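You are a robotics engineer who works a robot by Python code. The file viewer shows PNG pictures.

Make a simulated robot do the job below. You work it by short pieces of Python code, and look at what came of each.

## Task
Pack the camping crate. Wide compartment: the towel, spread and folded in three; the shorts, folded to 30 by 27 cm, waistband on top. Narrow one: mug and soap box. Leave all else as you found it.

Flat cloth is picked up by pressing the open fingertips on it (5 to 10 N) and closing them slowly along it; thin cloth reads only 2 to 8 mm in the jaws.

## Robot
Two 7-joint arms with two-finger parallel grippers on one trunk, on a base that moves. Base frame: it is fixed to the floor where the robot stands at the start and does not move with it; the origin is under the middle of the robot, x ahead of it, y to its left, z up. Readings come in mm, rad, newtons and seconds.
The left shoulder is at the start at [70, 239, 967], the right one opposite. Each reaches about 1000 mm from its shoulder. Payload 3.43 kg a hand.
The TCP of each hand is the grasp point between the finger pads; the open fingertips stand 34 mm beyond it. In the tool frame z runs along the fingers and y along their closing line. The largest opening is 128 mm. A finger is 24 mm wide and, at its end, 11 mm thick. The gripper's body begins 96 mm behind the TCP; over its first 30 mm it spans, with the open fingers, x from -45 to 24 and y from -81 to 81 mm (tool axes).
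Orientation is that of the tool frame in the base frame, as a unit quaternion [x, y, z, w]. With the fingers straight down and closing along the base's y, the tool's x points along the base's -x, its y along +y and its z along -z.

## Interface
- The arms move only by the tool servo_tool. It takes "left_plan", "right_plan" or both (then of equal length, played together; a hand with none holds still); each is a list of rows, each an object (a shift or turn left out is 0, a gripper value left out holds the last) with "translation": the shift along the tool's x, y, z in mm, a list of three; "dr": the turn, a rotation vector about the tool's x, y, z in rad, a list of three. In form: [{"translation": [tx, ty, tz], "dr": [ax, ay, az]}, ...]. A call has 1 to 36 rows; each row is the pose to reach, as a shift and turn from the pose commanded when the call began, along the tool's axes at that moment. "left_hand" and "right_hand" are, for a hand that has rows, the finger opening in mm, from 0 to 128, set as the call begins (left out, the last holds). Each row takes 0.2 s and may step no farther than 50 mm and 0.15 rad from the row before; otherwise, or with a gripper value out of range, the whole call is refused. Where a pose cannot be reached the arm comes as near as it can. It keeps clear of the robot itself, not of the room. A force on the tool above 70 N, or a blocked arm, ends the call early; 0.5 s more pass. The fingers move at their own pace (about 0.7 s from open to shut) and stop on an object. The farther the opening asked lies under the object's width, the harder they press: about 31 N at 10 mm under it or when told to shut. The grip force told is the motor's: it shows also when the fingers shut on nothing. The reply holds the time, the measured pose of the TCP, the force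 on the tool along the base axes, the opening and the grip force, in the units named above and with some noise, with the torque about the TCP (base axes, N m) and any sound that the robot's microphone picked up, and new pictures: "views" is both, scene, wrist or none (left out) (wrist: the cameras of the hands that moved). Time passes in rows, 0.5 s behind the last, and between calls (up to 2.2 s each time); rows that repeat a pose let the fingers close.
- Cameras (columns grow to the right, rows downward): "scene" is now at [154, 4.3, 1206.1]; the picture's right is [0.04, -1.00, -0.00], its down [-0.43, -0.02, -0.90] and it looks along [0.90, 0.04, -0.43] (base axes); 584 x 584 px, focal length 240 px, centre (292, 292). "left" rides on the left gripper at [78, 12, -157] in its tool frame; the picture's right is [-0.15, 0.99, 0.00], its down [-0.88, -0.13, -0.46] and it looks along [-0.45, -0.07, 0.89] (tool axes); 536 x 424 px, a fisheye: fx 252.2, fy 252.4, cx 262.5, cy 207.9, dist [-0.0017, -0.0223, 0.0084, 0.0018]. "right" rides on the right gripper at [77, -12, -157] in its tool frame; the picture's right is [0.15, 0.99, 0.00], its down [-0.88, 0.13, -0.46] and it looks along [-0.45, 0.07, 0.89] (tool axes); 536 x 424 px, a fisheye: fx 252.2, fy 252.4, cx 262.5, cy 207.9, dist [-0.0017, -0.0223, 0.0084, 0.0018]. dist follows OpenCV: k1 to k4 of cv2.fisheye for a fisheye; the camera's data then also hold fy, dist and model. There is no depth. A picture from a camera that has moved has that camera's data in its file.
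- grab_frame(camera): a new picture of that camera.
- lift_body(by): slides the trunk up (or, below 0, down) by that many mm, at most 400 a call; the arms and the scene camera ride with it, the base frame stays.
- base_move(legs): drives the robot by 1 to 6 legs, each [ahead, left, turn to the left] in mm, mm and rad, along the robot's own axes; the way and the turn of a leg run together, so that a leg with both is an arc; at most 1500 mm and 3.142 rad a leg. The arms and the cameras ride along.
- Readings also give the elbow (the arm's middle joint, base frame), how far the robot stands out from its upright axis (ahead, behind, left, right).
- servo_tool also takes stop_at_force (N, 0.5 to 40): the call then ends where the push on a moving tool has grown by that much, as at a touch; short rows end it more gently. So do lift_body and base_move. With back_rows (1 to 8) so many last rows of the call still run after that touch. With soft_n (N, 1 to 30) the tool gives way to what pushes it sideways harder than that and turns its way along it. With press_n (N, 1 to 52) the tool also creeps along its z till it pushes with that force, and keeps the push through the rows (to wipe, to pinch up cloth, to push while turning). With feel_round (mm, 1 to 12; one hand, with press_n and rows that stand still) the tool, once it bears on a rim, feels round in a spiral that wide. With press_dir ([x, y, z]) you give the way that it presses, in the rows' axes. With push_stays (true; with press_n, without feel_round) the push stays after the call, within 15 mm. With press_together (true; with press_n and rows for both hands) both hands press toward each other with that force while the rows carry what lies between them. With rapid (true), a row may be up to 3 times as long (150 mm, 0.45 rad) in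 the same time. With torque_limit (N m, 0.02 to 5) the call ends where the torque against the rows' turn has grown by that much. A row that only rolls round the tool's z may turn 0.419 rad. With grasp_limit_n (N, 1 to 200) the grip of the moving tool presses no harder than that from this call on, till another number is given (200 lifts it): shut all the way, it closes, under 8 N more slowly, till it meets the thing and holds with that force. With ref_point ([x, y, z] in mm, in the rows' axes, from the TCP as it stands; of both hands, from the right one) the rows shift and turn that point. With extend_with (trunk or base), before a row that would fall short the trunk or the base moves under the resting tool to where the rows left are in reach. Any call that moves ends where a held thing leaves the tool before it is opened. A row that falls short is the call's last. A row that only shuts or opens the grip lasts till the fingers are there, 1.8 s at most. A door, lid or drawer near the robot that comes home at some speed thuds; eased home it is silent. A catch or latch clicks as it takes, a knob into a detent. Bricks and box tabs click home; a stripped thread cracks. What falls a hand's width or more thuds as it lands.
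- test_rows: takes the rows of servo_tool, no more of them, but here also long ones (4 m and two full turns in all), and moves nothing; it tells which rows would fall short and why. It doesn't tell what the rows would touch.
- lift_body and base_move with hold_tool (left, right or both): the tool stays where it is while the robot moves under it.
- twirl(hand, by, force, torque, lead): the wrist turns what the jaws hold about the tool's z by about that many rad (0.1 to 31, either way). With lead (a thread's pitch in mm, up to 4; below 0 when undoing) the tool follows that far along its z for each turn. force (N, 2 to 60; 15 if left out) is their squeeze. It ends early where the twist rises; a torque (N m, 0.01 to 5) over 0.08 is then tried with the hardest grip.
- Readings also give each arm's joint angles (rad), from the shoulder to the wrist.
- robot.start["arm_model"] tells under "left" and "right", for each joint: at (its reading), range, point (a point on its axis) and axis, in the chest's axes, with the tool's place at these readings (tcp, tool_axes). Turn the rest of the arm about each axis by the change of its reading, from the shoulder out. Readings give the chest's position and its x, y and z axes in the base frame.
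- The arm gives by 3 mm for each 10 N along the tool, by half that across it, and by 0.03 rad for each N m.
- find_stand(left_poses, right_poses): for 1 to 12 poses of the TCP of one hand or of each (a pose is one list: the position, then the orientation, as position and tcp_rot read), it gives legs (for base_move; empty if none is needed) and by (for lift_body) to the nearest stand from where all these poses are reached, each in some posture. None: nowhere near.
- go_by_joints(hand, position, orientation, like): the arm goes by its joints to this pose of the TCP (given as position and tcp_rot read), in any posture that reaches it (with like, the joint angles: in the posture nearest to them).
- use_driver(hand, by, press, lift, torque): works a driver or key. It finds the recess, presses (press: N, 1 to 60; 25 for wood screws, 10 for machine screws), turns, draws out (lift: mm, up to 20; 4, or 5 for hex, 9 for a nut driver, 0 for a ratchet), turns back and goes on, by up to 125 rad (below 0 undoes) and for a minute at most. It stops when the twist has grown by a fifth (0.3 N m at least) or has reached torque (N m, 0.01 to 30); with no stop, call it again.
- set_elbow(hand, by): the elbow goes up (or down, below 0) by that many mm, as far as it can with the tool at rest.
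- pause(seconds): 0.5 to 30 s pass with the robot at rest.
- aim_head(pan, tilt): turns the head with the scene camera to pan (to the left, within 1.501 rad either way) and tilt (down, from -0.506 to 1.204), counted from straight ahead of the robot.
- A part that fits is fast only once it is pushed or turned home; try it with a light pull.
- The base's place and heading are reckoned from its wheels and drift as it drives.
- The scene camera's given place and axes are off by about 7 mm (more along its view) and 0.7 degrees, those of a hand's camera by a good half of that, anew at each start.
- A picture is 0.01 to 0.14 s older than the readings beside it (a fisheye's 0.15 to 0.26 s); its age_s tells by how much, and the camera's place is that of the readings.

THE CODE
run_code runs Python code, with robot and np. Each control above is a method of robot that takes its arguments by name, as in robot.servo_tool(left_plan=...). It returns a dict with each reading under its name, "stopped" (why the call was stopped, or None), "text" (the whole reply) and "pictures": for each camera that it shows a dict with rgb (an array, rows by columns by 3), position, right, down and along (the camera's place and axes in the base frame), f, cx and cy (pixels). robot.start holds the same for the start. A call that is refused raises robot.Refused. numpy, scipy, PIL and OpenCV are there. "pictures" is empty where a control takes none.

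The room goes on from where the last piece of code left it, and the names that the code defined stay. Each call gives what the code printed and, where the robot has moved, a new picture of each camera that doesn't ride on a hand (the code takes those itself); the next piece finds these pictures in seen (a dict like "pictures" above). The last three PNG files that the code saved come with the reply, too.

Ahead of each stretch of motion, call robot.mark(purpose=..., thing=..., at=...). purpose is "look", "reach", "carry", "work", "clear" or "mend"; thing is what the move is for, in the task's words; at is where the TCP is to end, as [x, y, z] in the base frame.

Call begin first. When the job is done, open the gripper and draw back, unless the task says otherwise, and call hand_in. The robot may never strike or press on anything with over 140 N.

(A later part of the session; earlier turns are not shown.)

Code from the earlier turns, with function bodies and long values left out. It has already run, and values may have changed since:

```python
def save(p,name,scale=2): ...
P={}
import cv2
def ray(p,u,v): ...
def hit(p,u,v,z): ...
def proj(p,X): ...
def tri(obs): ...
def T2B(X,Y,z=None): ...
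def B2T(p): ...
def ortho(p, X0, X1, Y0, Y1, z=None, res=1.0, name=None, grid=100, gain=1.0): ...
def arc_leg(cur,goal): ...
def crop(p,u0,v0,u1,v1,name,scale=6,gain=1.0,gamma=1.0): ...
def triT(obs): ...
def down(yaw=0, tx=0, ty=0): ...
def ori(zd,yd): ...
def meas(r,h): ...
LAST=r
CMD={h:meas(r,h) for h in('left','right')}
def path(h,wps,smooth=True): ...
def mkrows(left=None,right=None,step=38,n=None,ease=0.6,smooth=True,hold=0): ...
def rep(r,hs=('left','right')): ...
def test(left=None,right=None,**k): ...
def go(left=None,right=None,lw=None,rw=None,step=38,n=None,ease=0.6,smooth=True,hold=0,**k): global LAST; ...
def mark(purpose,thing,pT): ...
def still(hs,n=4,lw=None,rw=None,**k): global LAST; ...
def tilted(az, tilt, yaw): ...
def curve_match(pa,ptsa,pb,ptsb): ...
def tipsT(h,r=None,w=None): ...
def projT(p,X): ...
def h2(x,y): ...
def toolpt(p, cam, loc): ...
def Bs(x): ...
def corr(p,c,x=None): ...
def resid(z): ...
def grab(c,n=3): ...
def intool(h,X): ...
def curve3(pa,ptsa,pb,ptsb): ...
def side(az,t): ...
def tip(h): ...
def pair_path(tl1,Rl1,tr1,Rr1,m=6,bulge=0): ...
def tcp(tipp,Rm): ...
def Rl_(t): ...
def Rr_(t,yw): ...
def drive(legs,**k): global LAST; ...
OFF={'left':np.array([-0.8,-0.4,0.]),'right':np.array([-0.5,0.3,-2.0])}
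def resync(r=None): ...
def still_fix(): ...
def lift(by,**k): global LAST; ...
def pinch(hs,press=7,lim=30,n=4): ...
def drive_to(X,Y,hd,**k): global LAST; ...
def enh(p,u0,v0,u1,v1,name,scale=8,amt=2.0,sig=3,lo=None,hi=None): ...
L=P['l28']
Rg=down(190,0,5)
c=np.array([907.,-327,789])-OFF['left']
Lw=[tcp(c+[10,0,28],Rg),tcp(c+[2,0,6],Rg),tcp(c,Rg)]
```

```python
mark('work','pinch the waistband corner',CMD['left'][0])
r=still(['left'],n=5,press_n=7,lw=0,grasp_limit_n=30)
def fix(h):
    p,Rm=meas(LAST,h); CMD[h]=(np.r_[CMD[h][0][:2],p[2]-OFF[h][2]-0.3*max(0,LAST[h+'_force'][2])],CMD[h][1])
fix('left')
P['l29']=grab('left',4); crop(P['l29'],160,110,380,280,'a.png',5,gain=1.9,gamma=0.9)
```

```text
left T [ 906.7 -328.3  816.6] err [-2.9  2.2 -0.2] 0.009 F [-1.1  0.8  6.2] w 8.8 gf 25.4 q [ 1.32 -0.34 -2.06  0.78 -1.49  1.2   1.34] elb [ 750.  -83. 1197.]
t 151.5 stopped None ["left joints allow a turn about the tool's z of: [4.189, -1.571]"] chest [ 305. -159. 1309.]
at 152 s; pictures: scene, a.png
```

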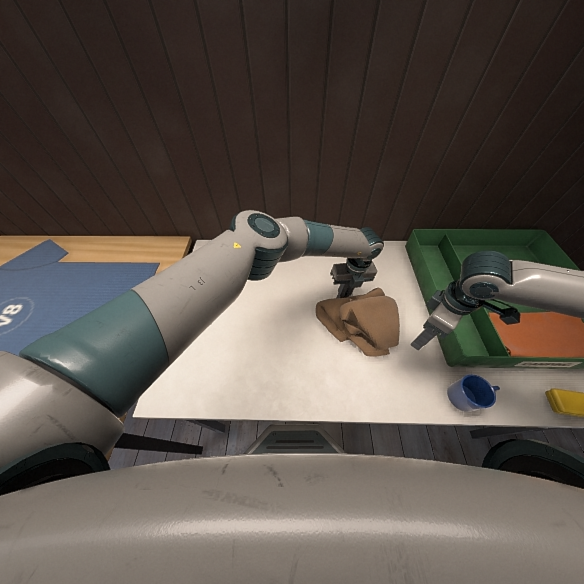

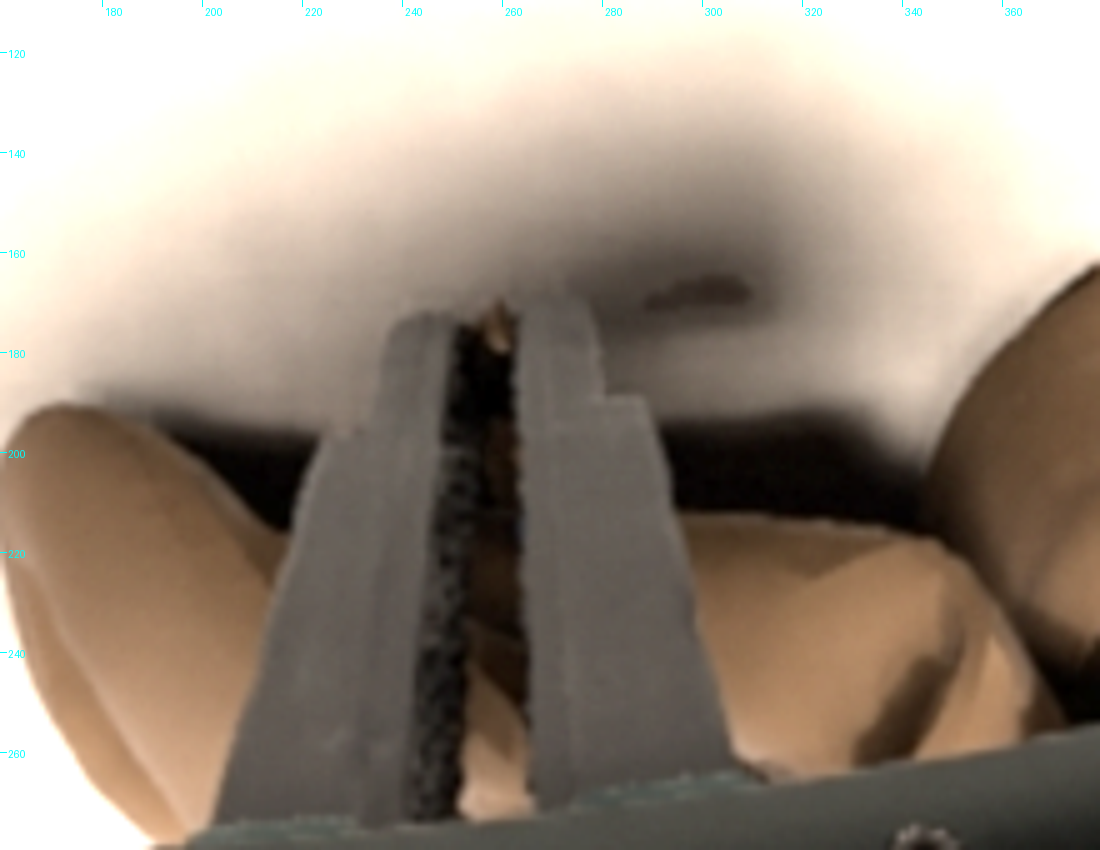

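```python
Lw=[((935,-300,850),down(188,-3,3)),((915,-220,1000),down(165,0,-8)),((860,-130,1250),tilted(-90,35,120)),((830,-90,1490),tilted(-85,65,95))]
Rw=[((715,-510,945),down(48)),((715,-510,985),tilted(80,15,58)),((720,-480,1040),tilted(80,45,72)),((730,-420,1090),tilted(78,72,80))]
test(Lw,Rw,step=32)
```

```text
29 rows: every row is in reach
at 152 s; pictures: scene
```

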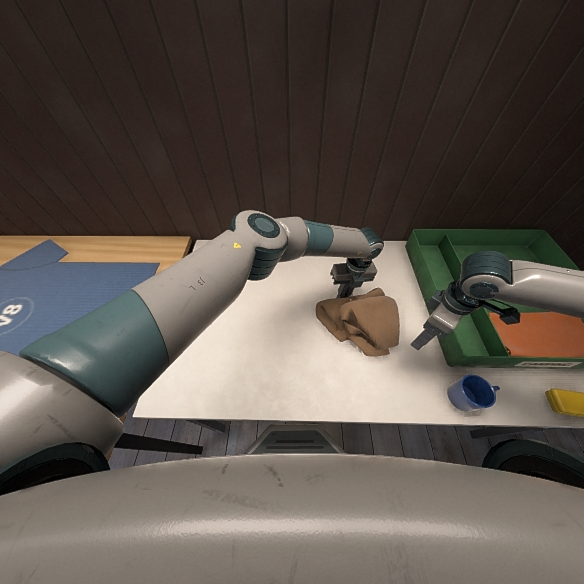

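```python
mark('work','lift the shorts by the waistband to open them out',Lw[-1][0])
r=go(Lw,Rw,step=32,grasp_limit_n=200)
for _ in range(3): robot.grab_frame(camera='left')
P['l30']=grab('left',1); P['r30']=grab('right',1); P['s30']=grab('scene',1)
save(P['l30'],'a.png'); save(P['r30'],'b.png'); crop(P['s30'],180,0,400,380,'c.png',3,gain=1.8,gamma=0.85)
```

```text
left T [ 825.2  -90.6 1489.2] err [-4.8 -0.6 -0.8] 0.008 F [ 1.7  0.3 -3.6] w 8.4 gf 23.3 q [ 1.81  0.79 -1.08  1.85 -0.89  1.04 -0.26] elb [ 676.  371. 1399.]
right T [ 725.8 -420.4 1088.1] err [-4.2 -0.4 -1.9] 0.007 F [1.9 0.1 0.6] w 60.1 gf 0.1 q [ 0.93  1.53 -1.37  2.19  2.78 -0.62 -1.75] elb [ 419. -821. 1284.]
t 157.9 stopped None ["left joints allow a turn about the tool's z of: [2.967, -4.363]", "right joints allow a turn about the tool's z of: [4.712, -1.222]"] chest [ 305. -157. 1308.]
at 161 s; pictures: scene, a.png, b.png, c.png
```

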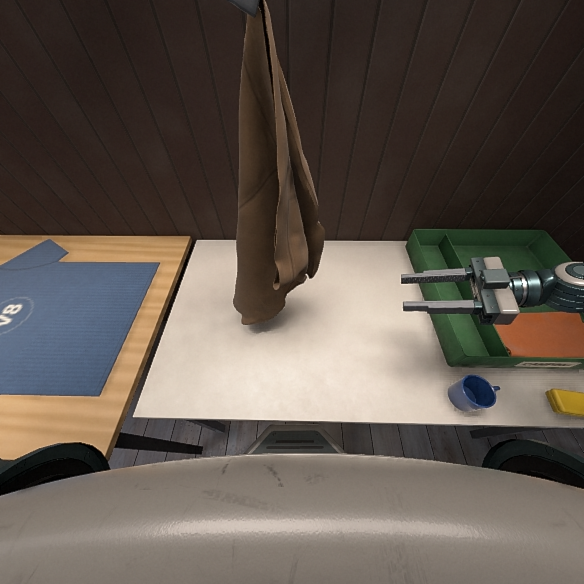

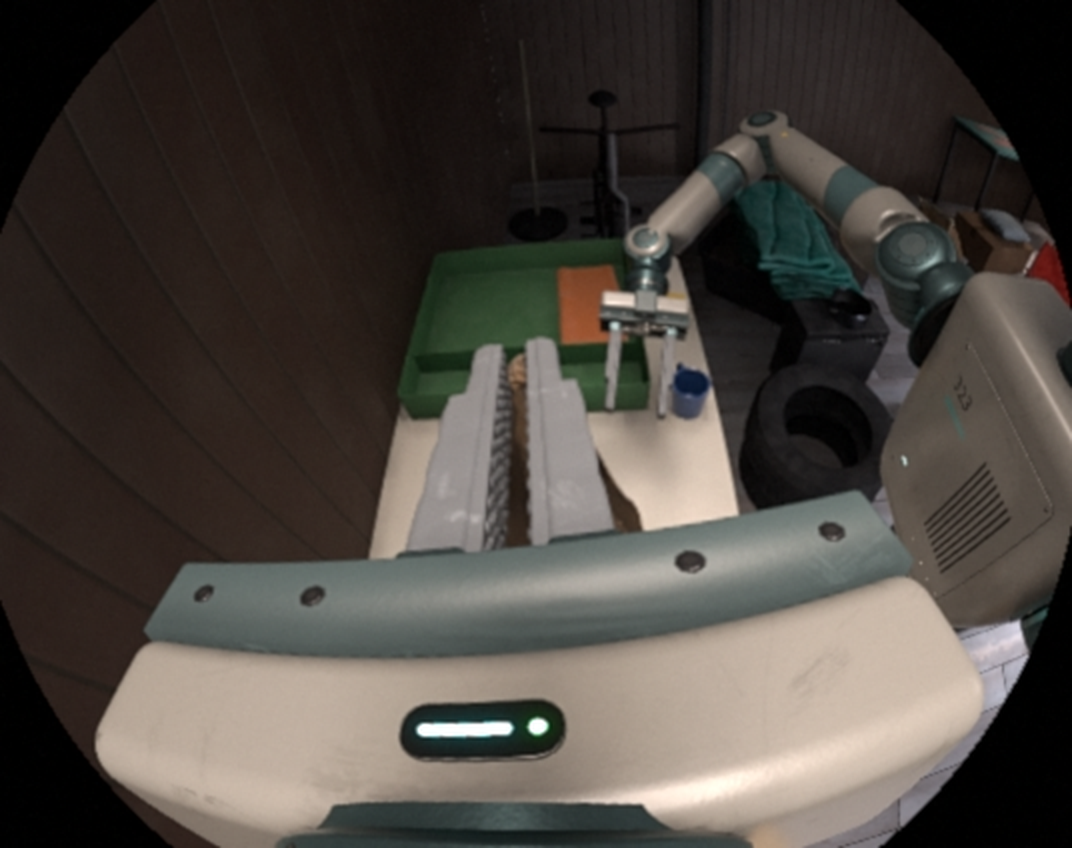

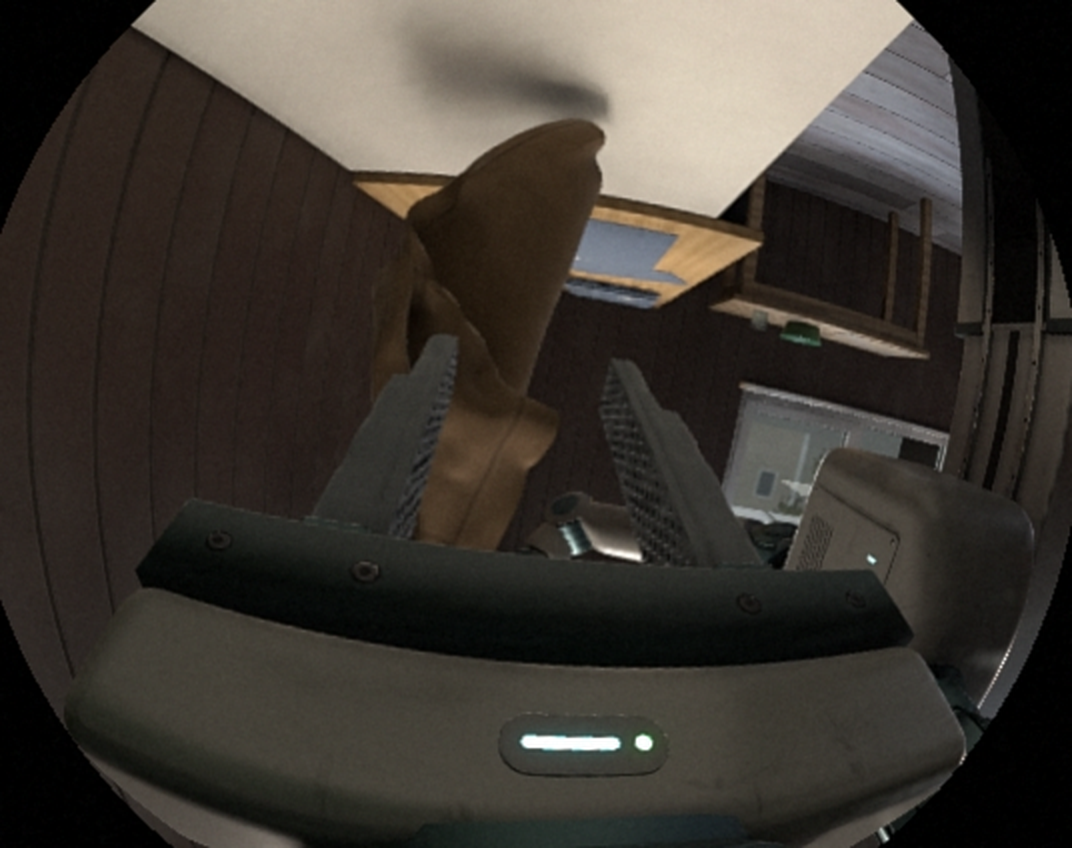

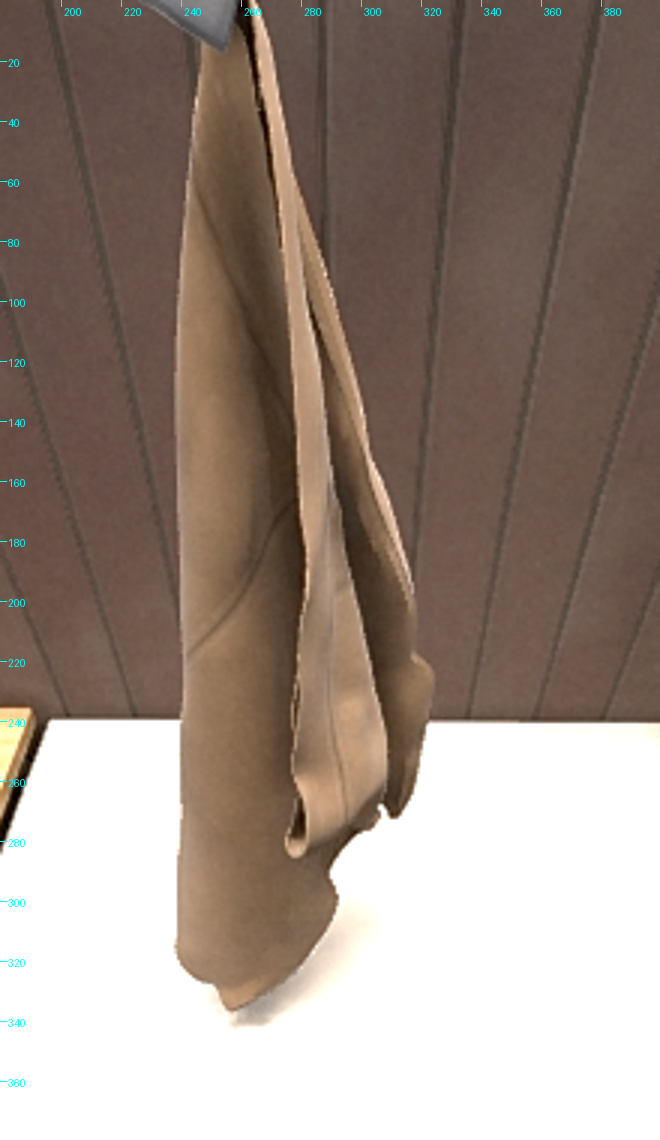

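```python
for _ in range(3): robot.grab_frame(camera='left')
P['r30']=grab('right',3); P['s30']=grab('scene',3)
crop(P['r30'],170,40,330,290,'a.png',4,gain=2.2,gamma=0.85); crop(P['s30'],230,190,335,345,'b.png',7,gain=1.9,gamma=0.9)
print(LAST['clock'])
```

```text
157.9
at 168 s; pictures: a.png, b.png
```

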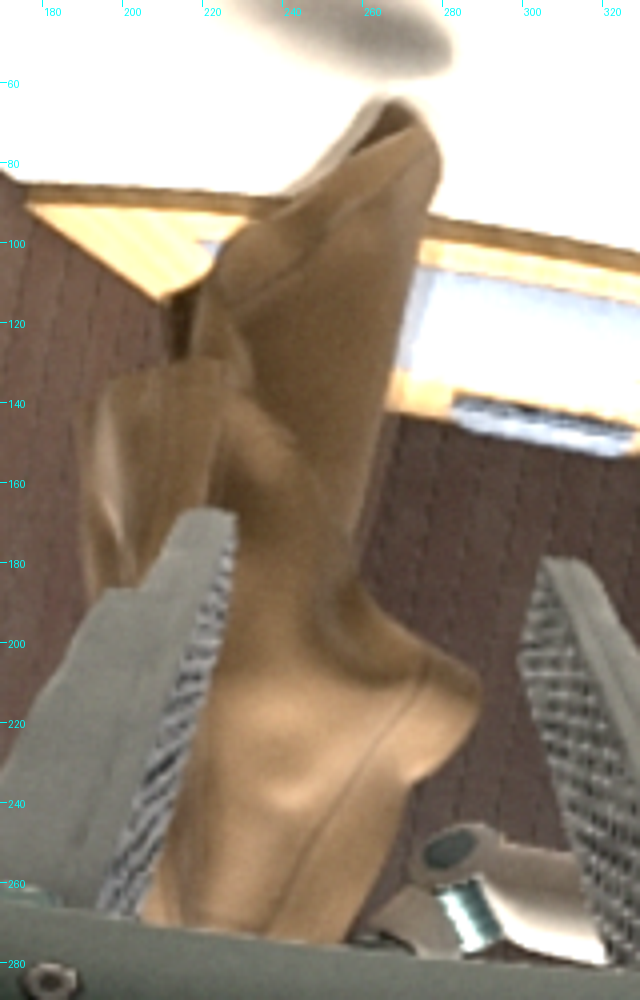

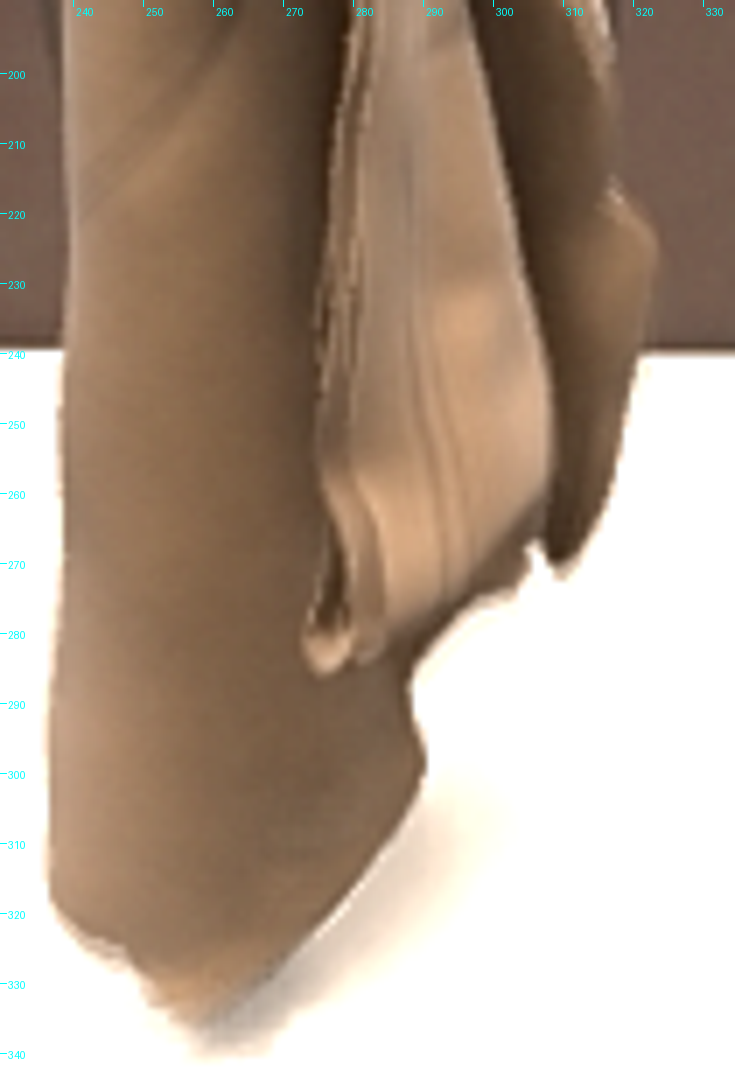

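```python
prev=None
for i in range(6):
    q=grab('right',1); a=np.asarray(q['rgb'],float)[60:270,180:300]
    if prev is not None: print(i,np.abs(cv2.GaussianBlur(a-prev,(0,0),1.5)).mean().round(2))
    prev=a
P['r30']=grab('right',1); P['s30']=grab('scene',1)
crop(P['r30'],170,40,330,290,'a.png',4,gain=2.2,gamma=0.85); crop(P['s30'],230,190,335,345,'b.png',7,gain=1.9,gamma=0.9)
```

```text
1 6.62
2 4.26
3 3.59
4 8.11
5 9.48
at 172 s; pictures: a.png, b.png
```

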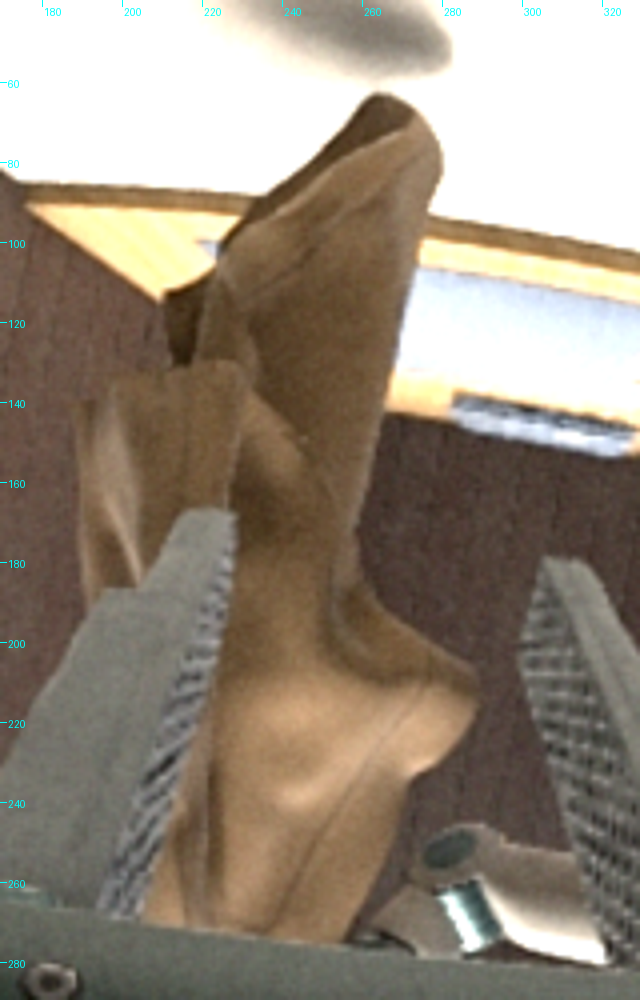

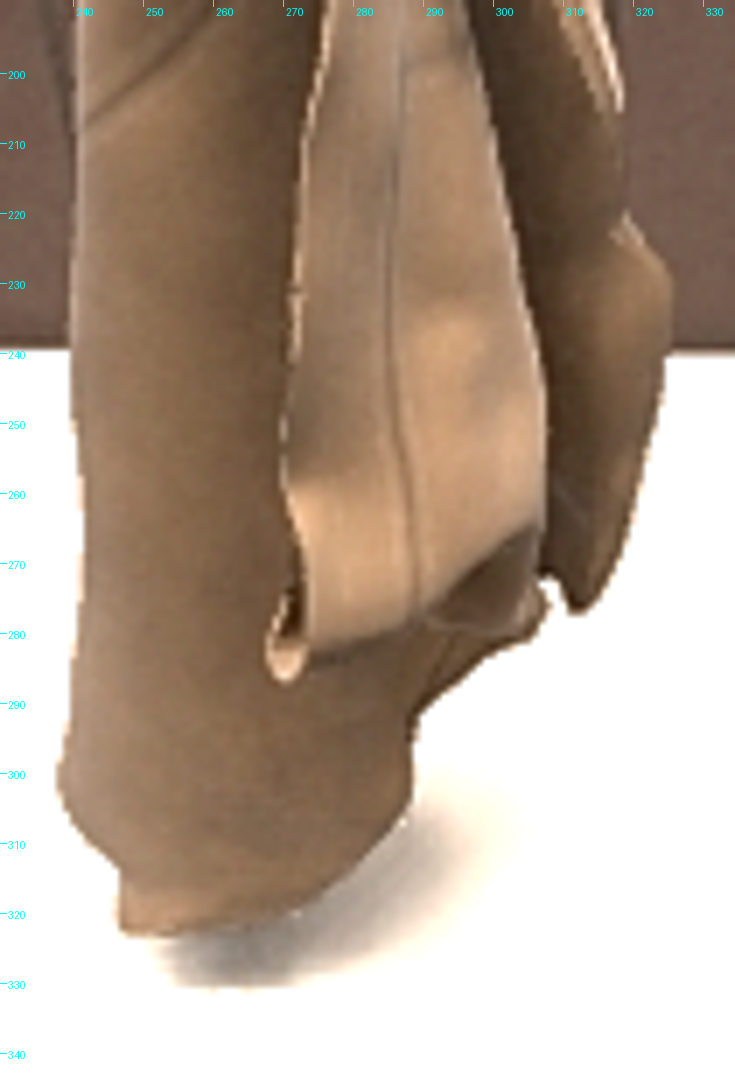

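```python
S,R=P['s30'],P['r30']
print('corner',triT([(S,273,284.5),(R,288.5,213)]))
print('seam low',triT([(S,288.5,279),(R,276,205)]))
print('edge kink',triT([(S,270.5,258),(R,271,234)]))
print('seam up',triT([(S,285,235),(R,248,255)]))
print('bottom',triT([(S,250,323),(R,268,64)]))
print(tip('left'))
```

```text
corner (array([ 712. , -117. , 1131.7]), [0.2, 0.2])
seam low (array([ 736. , -146.7, 1117.9]), [0.2, 0.2])
edge kink (array([ 737.5, -114.9, 1178.8]), [0.4, 0.4])
seam up (array([ 766.5, -144.4, 1215.4]), [5.5, 5.5])
bottom (array([816. ,  -8.9, 792.5]), [7.6, 7.6])
[ 832.686 -120.697 1475.631]
at 172 s; pictures: none, as the robot has not moved
```

```python
Lw=[tcp((865,-100,1490),tilted(-35,65,145)),tcp((885,-85,1485),tilted(8,65,188)),tcp((888,-82,1442),tilted(13,65,193))]
def side2(az,t): return tilted(az,t,az)   # camera below
Rw=[((750,-400,1092),side2(68,74)),((775,-360,1100),side2(54,76)),((785,-345,1115),side2(50,76))]
test(Lw,Rw,step=25)
```

```text
26 rows: every row is in reach
at 172 s; pictures: scene
```

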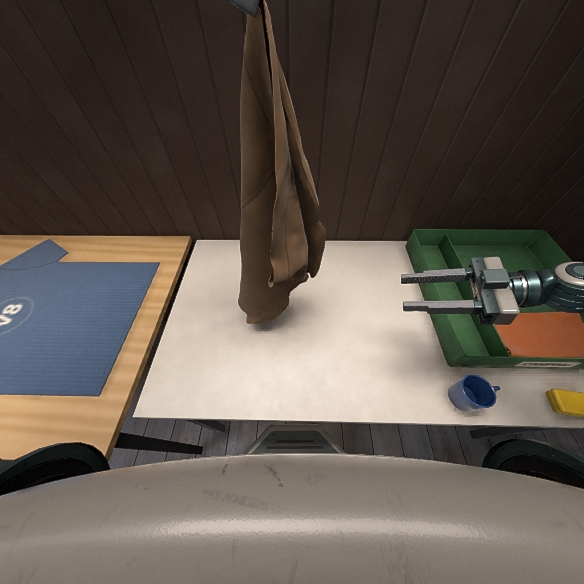

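```python
mark('reach','second waistband corner',Rw[-1][0])
r=go(Lw,Rw,step=25,rw=50)
for _ in range(3): robot.grab_frame(camera='left')
P['r31']=grab('right',1); P['s31']=grab('scene',1)
crop(P['r31'],130,20,400,290,'a.png',4,gain=2.2,gamma=0.85); crop(P['s31'],220,120,400,345,'b.png',5,gain=1.9,gamma=0.9)
```

```text
left T [ 854.   -89.  1454.4] err [-4.  -0.1 -2. ] 0.007 F [ 1.1  3.1 -2.6] w 8.8 gf 25.9 q [ 2.45  0.33 -1.72  2.15 -1.84  1.71  1.94] elb [ 640.  195. 1624.]
right T [ 780.3 -345.2 1112.3] err [-4.7 -0.2 -2.7] 0.01 F [2.5 0.3 0.9] w 50.0 gf 0.0 q [ 1.21  1.38 -1.71  2.49  2.76  0.29 -1.57] elb [ 480. -809. 1264.]
t 177.6 stopped None ["left joints allow a turn about the tool's z of: [5.061, -1.047]", "right joints allow a turn about the tool's z of: [4.538, -1.92]"] chest [ 305. -157. 1308.]
at 179 s; pictures: scene, a.png, b.png
```

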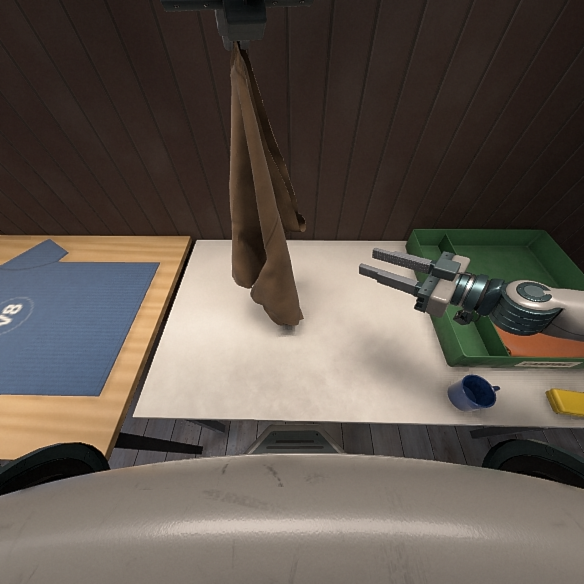

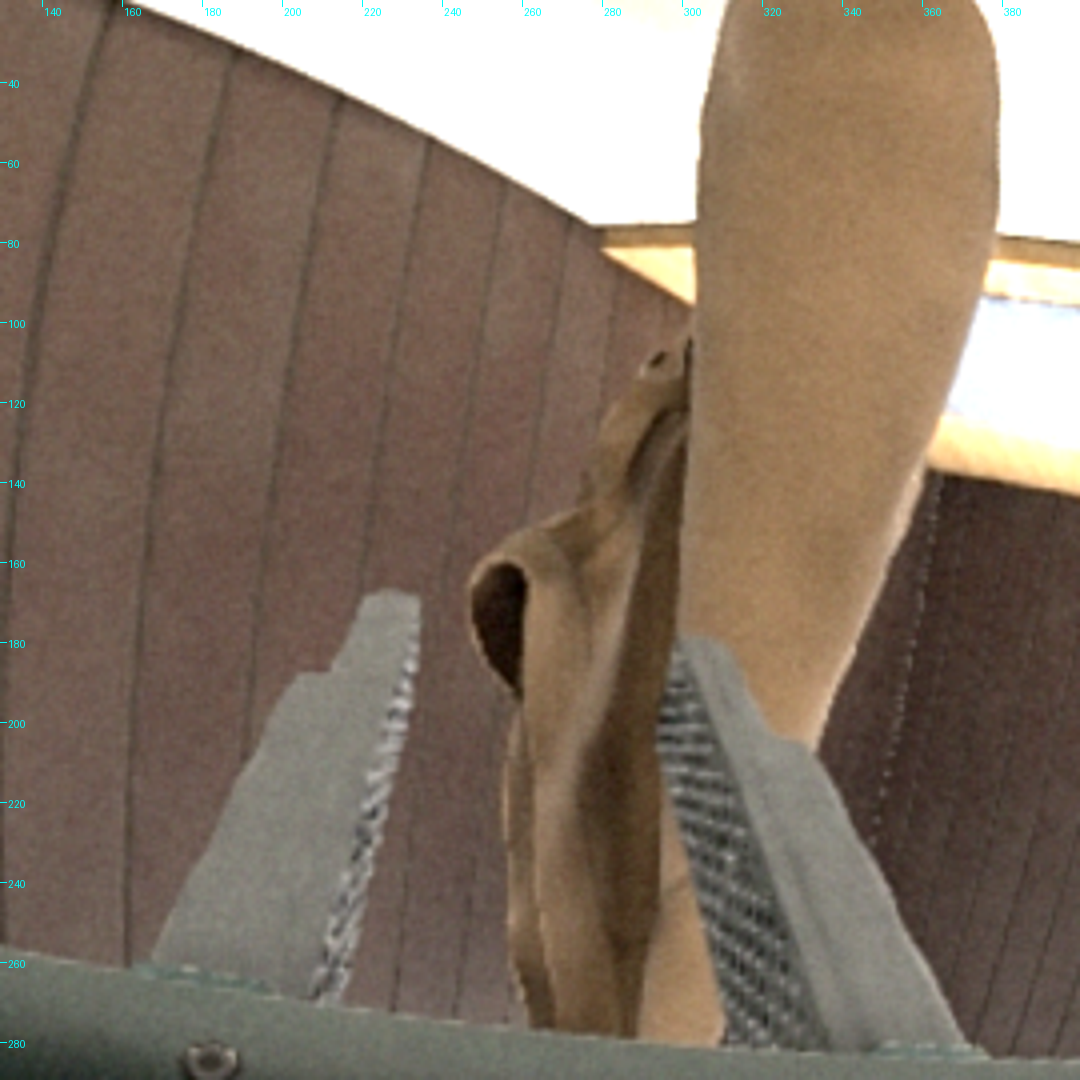

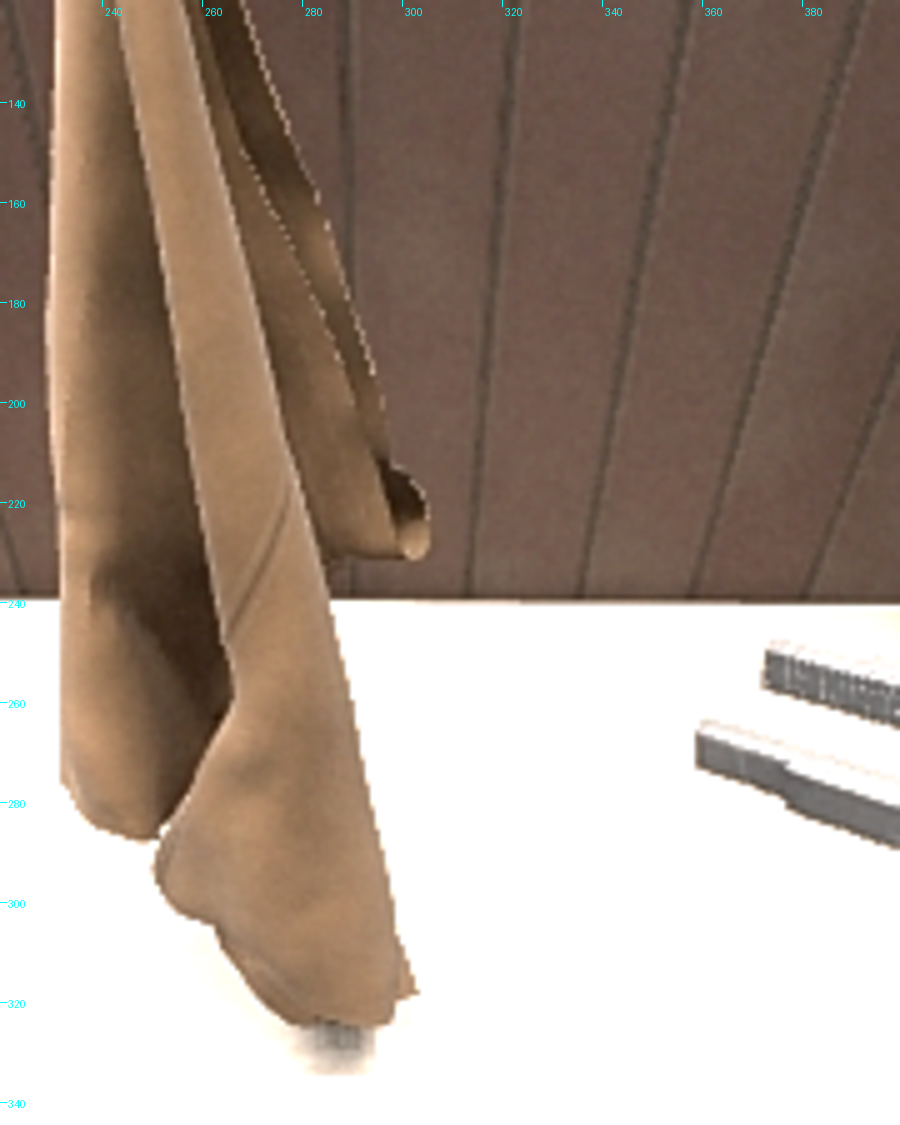

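```python
prev=None
for i in range(3):
    q=grab('right',1); a=np.asarray(q['rgb'],float)[140:270,240:300]
    if prev is not None: print(i,np.abs(cv2.GaussianBlur(a-prev,(0,0),1.5)).mean().round(2))
    prev=a
P['r31']=grab('right',1); P['s31']=grab('scene',1)
S,R=P['s31'],P['r31']
crop(R,225,110,320,240,'a.png',7,gain=2.2,gamma=0.85); crop(S,260,170,320,250,'b.png',11,gain=1.9,gamma=0.9)
```

```text
1 3.86
2 0.71
at 179 s; pictures: a.png, b.png
```

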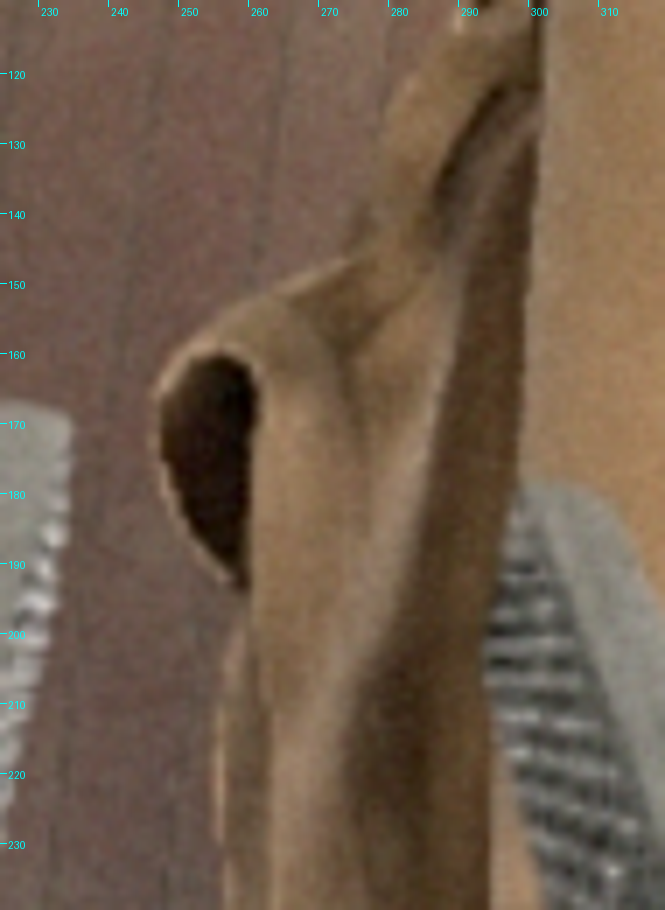

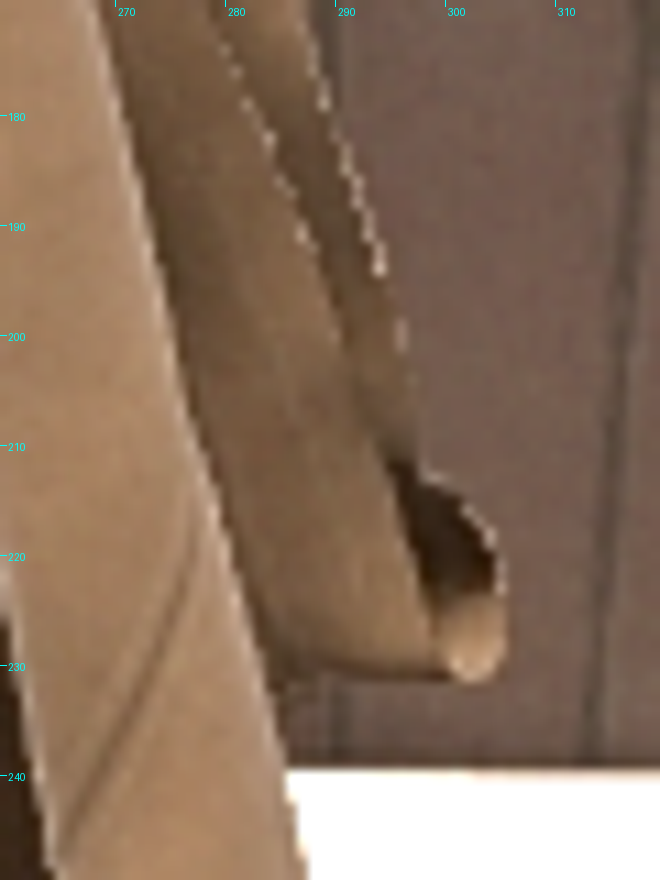

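```python
for n,a,b in[('loop bottom',(302,231.3),(255.5,158.7)),('loop far side',(305.3,225),(247,169)),('loop near side',(298.8,227),(261.3,167)),('seam near',(287,226),(275,168))]:
    X,e=triT([(S,*a),(R,*b)]); print(n,X,e,intool('right',X))
for X in curve3(R,[(260.5,185),(261,205),(263,225)],S,[(298.8,227),(295,212),(290,198),(284,182),(279,170)]): print('near edge',X.round(0),intool('right',X))
for X in curve3(R,[(252,185),(257,205),(256,225)],S,[(305.3,225),(302,216),(297.5,211),(296,200),(292,187),(287,172)]): print('far edge',X.round(0),intool('right',X))
```

```text
loop bottom [ 920.8 -181.7 1085.3] [1.8, 1.8] [-26.4  -4.7 215.6]
loop far side [ 926.6 -190.4 1101.7] [2.6, 2.6] [-41.6 -14.7 208.7]
loop near side [ 917.8 -171.9 1098.8] [1.0, 1.0] [-40.9   3.8 217.8]
seam near [ 916.  -140.7 1100.5] [3.9, 3.9] [-48.1  25.  239.7]
near edge [ 917. -167. 1126.] [-68.5   7.5 214.7]
near edge [ 917. -159. 1159.] [-101.6   13.1  212.3]
near edge [ 914. -149. 1193.] [-136.1   21.6  209.2]
far edge [ 923. -181. 1127.] [-67.6  -5.8 207.6]
far edge [ 918. -167. 1159.] [-99.7   6.5 206.8]
far edge [ 920. -160. 1193.] [-135.1    9.8  204.5]
at 179 s; pictures: none, as the robot has not moved
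```

```python
OFF['right']=np.array([-4.5,-0.2,-2.6]); OFF['left']=np.array([-4.2,-0.2,-1.6])
Rg=side2(73,78); zd=Rg[:,2]
edge=np.array([922,-181,1102.])-OFF['right']
Rw=[tcp(edge-zd*90,side2(68,77)),tcp(edge-zd*15,Rg)]
test(right=Rw,step=28)
mark('reach','second waistband corner',tcp(edge+zd*26,Rg)[0])
r=go(right=Rw,step=28,rw=55)
P['r32']=grab('right',1); P['s32']=grab('scene',1)
crop(P['r32'],190,100,360,280,'a.png',5,gain=2.2,gamma=0.85); crop(P['s32'],260,170,350,260,'b.png',10,gain=1.9,gamma=0.9)
```

```text
9 rows: every row is in reach
right T [ 905.8 -225.  1112.2] err [-6.7  1.6 -2.6] 0.01 F [2.3 0.3 1.5] w 55.0 gf 0.1 q [ 1.19  0.93 -1.46  1.96  2.4  -0.26 -1.17] elb [ 638. -716. 1206.]
t 181.2 stopped None ["right joints allow a turn about the tool's z of: [4.538, -2.269]"] chest [ 306. -157. 1308.]
at 181 s; pictures: scene, a.png, b.png
```

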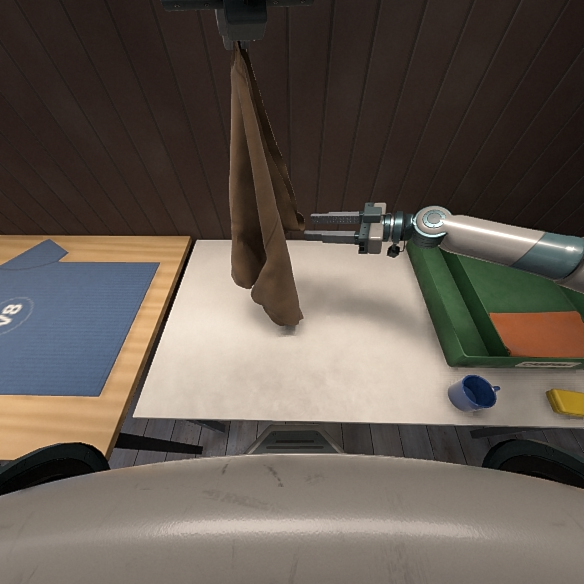

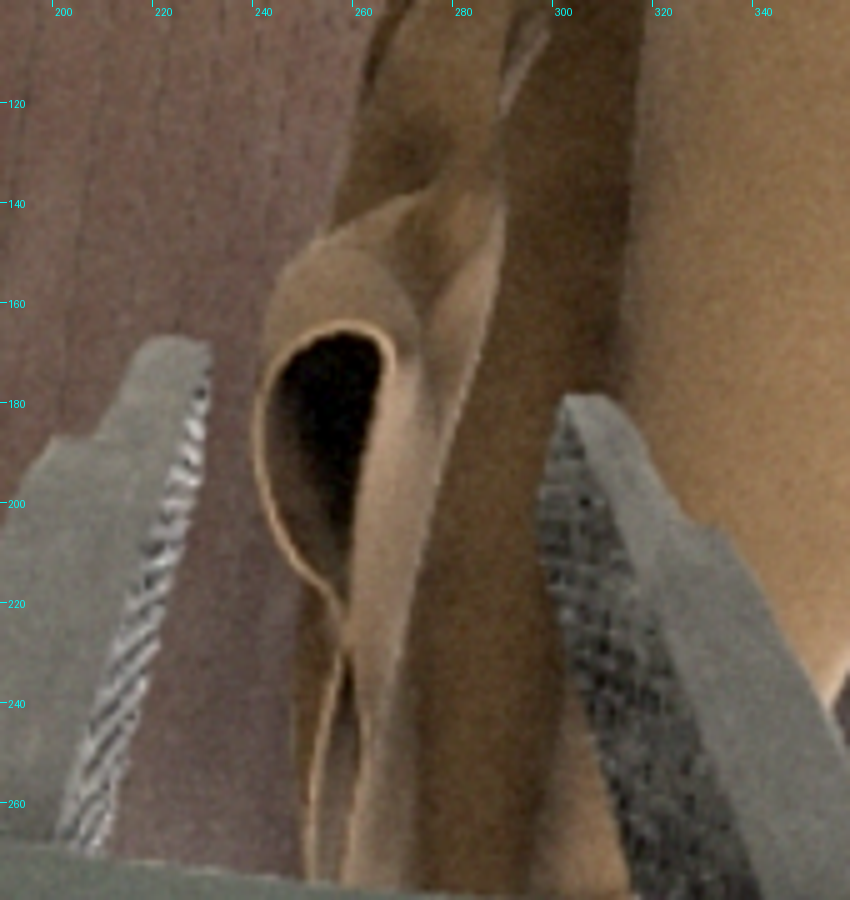

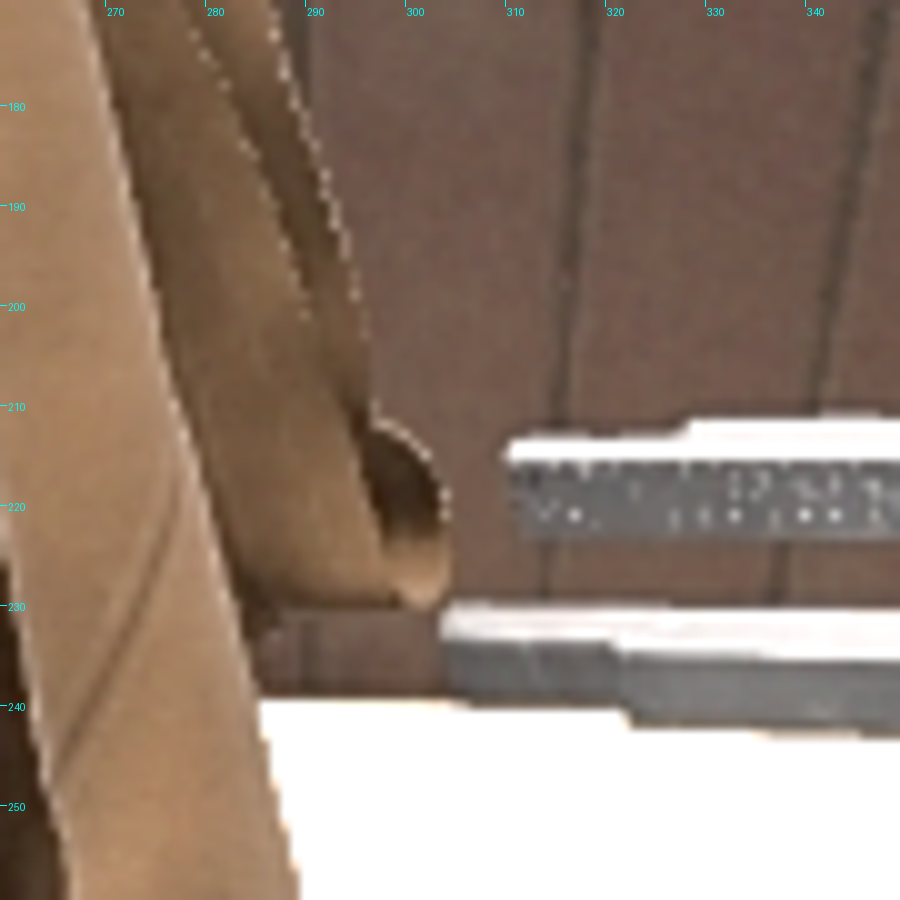

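```python
S,R=P['s32'],P['r32']
for n,a,b in[('loop bottom',(301.5,230.2),(259,164.5)),('loop far side',(304,222),(241,185)),('loop near side',(297.8,226),(267.5,173)),('cross',(296.5,211.5),(256,221))]:
    X,e=triT([(S,*a),(R,*b)]); print(n,X,e,intool('right',X))
X,e=triT([(P['r31'],255.5,158.7),(R,259,164.5)]); print(X,e,intool('right',X))
X,e=triT([(P['r31'],260,194),(R,257,223)]); print(X,e,intool('right',X))
print(CMD['right'][0],meas(LAST,'right')[0])
```

```text
loop bottom [ 924.3 -179.7 1086.8] [2.0, 2.0] [14.7 -4.6 52.9]
loop far side [ 935.  -186.5 1105.1] [2.7, 2.7] [ -2.4 -16.9  45.7]
loop near side [ 921.3 -169.  1097.4] [2.5, 2.5] [ 2.3  1.2 59.9]
cross [ 924.2 -166.1 1142. ] [0.1, 0.1] [-42.   -1.   54.1]
[ 926.2 -177.3 1087.6] [0.9, 0.9] [13.3 -5.8 55.5]
[ 924.6 -156.4 1144.7] [2.2, 2.2] [-46.6   1.3  62.8]
[ 905.828 -225.015 1112.2  ] [ 905.828 -225.015 1112.2  ]
at 181 s; pictures: none, as the robot has not moved
```

```python
OFF['right']=np.array([-0.5,0.3,-2.0])
p0,R0=CMD['right']
r=go(right=[p0+R0@np.array([4,0,47])],n=4)
r=still(['right'],n=2,rw=0)
P['r33']=grab('right',1); P['s33']=grab('scene',1)
crop(P['r33'],190,100,360,280,'a.png',5,gain=2.2,gamma=0.85); crop(P['s33'],260,170,350,260,'b.png',10,gain=1.9,gamma=0.9)
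print(tip('left'),tip('right'),np.linalg.norm(tip('left')-tip('right')))
```

```text
right T [ 919.2 -182.  1098.7] err [ 0.1 -0.2  0.2] 0.009 F [2.2 0.1 1.4] w 55.0 gf 0.1 q [ 1.21  0.82 -1.52  1.91  2.35 -0.2  -1.12] elb [ 669. -686. 1199.]
t 182.5 stopped None ["right joints allow a turn about the tool's z of: [4.538, -2.269]"] chest [ 307. -156. 1308.]
right T [ 919.1 -182.1 1098.4] err [ 0.1 -0.3 -0.1] 0.009 F [1.9 0.4 1.2] w 3.8 gf 7.0 q [ 1.21  0.82 -1.51  1.91  2.35 -0.2  -1.12] elb [ 669. -685. 1198.]
t 188.1 stopped None ["right joints allow a turn about the tool's z of: [4.538, -2.269]"] chest [ 306. -157. 1308.]
[ 888.  -82. 1442.] [ 928.749 -150.042 1091.447] 359.4133058160684
at 188 s; pictures: scene, a.png, b.png
```

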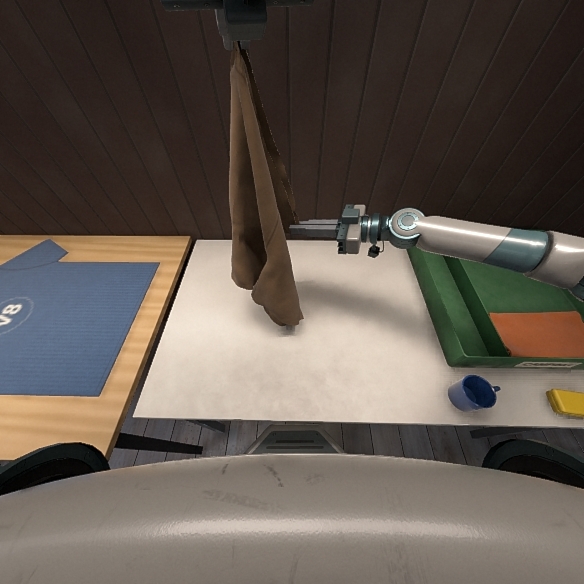

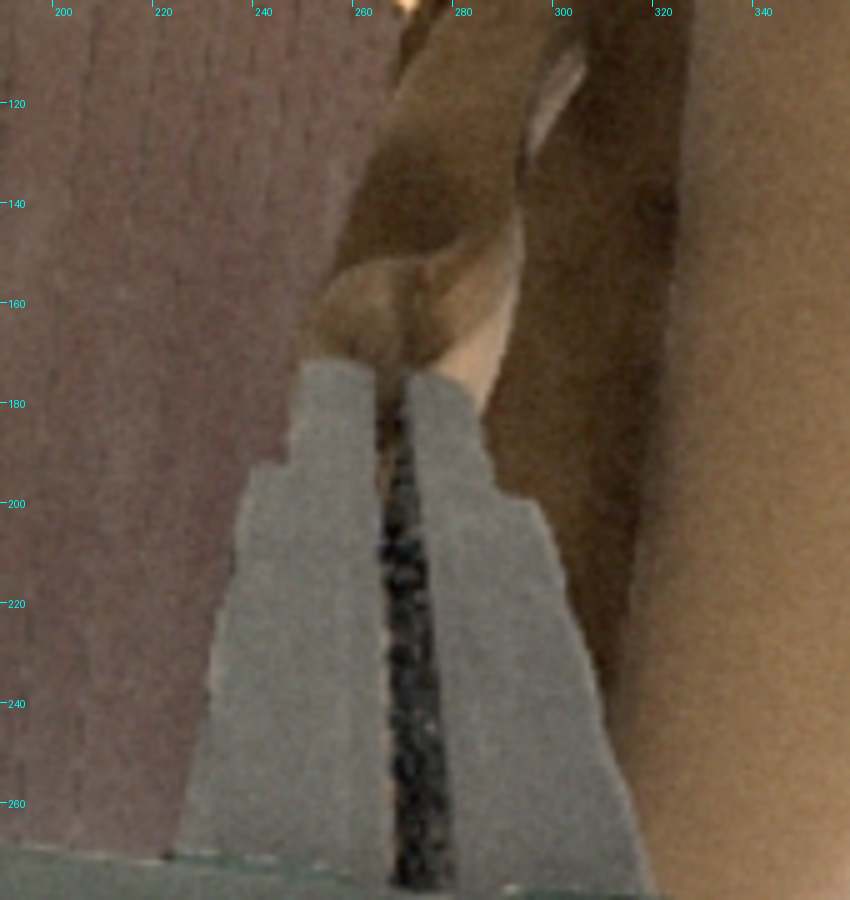

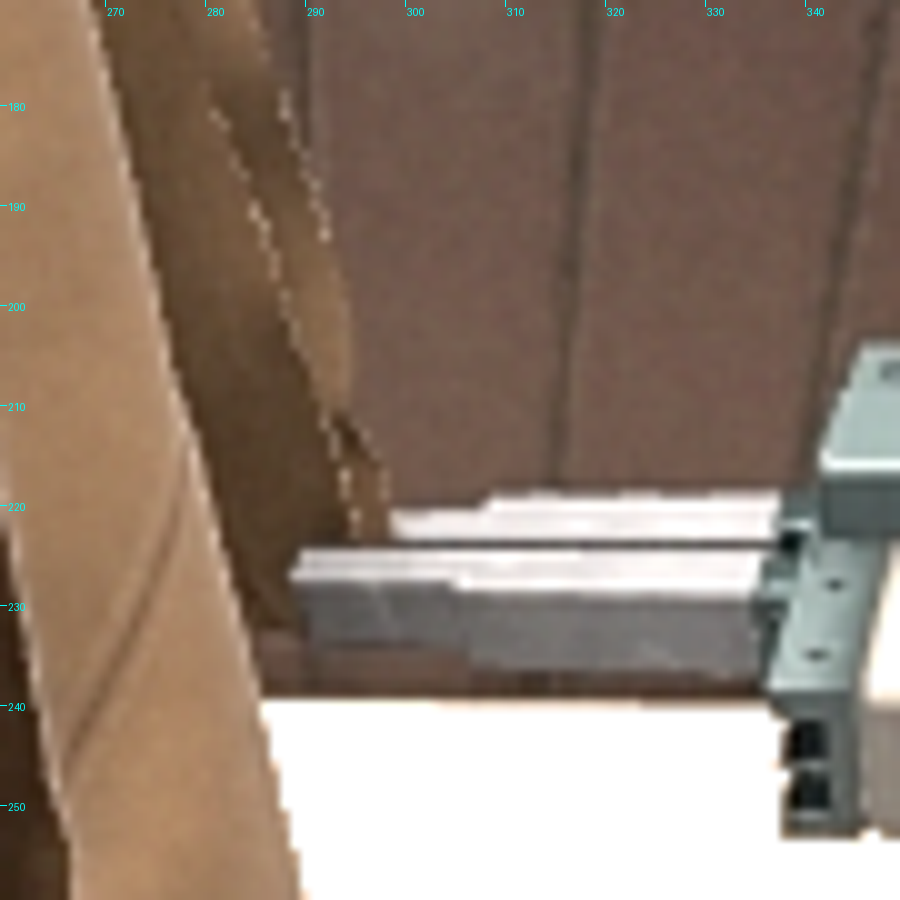

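```python
q=robot.grab_frame(camera='right'); print(q['text'][:900])
Lw,Rw=pair_path((800,20,1390),tilted(-90,35,90),(800,-332,1390),tilted(90,35,90),m=8,bulge=15)
test(Lw,Rw,n=26)
```

```text
taken
26 rows: every row is in reach
at 188 s; pictures: scene
```

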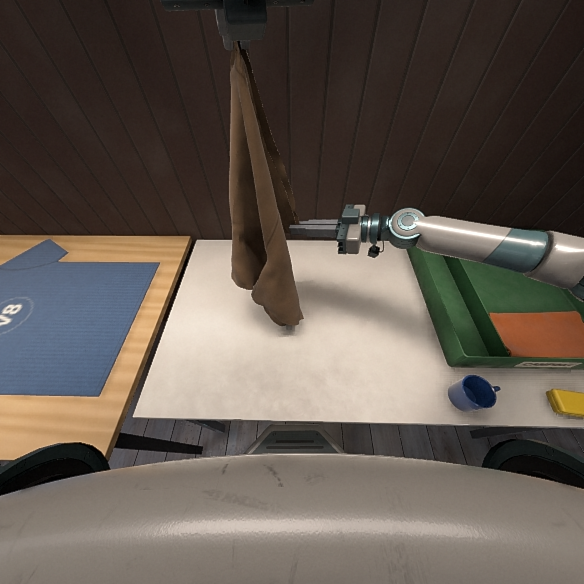

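```python
for zt,tl_,tr_ in[(1350,down(245,15,-18),down(90,10,22))]:
    Lw,Rw=pair_path((860,20,zt),tl_,(860,-330,zt),tr_,m=8,bulge=15)
    test(Lw,Rw,n=22)
```

```text
22 rows: every row is in reach
at 188 s; pictures: scene
```

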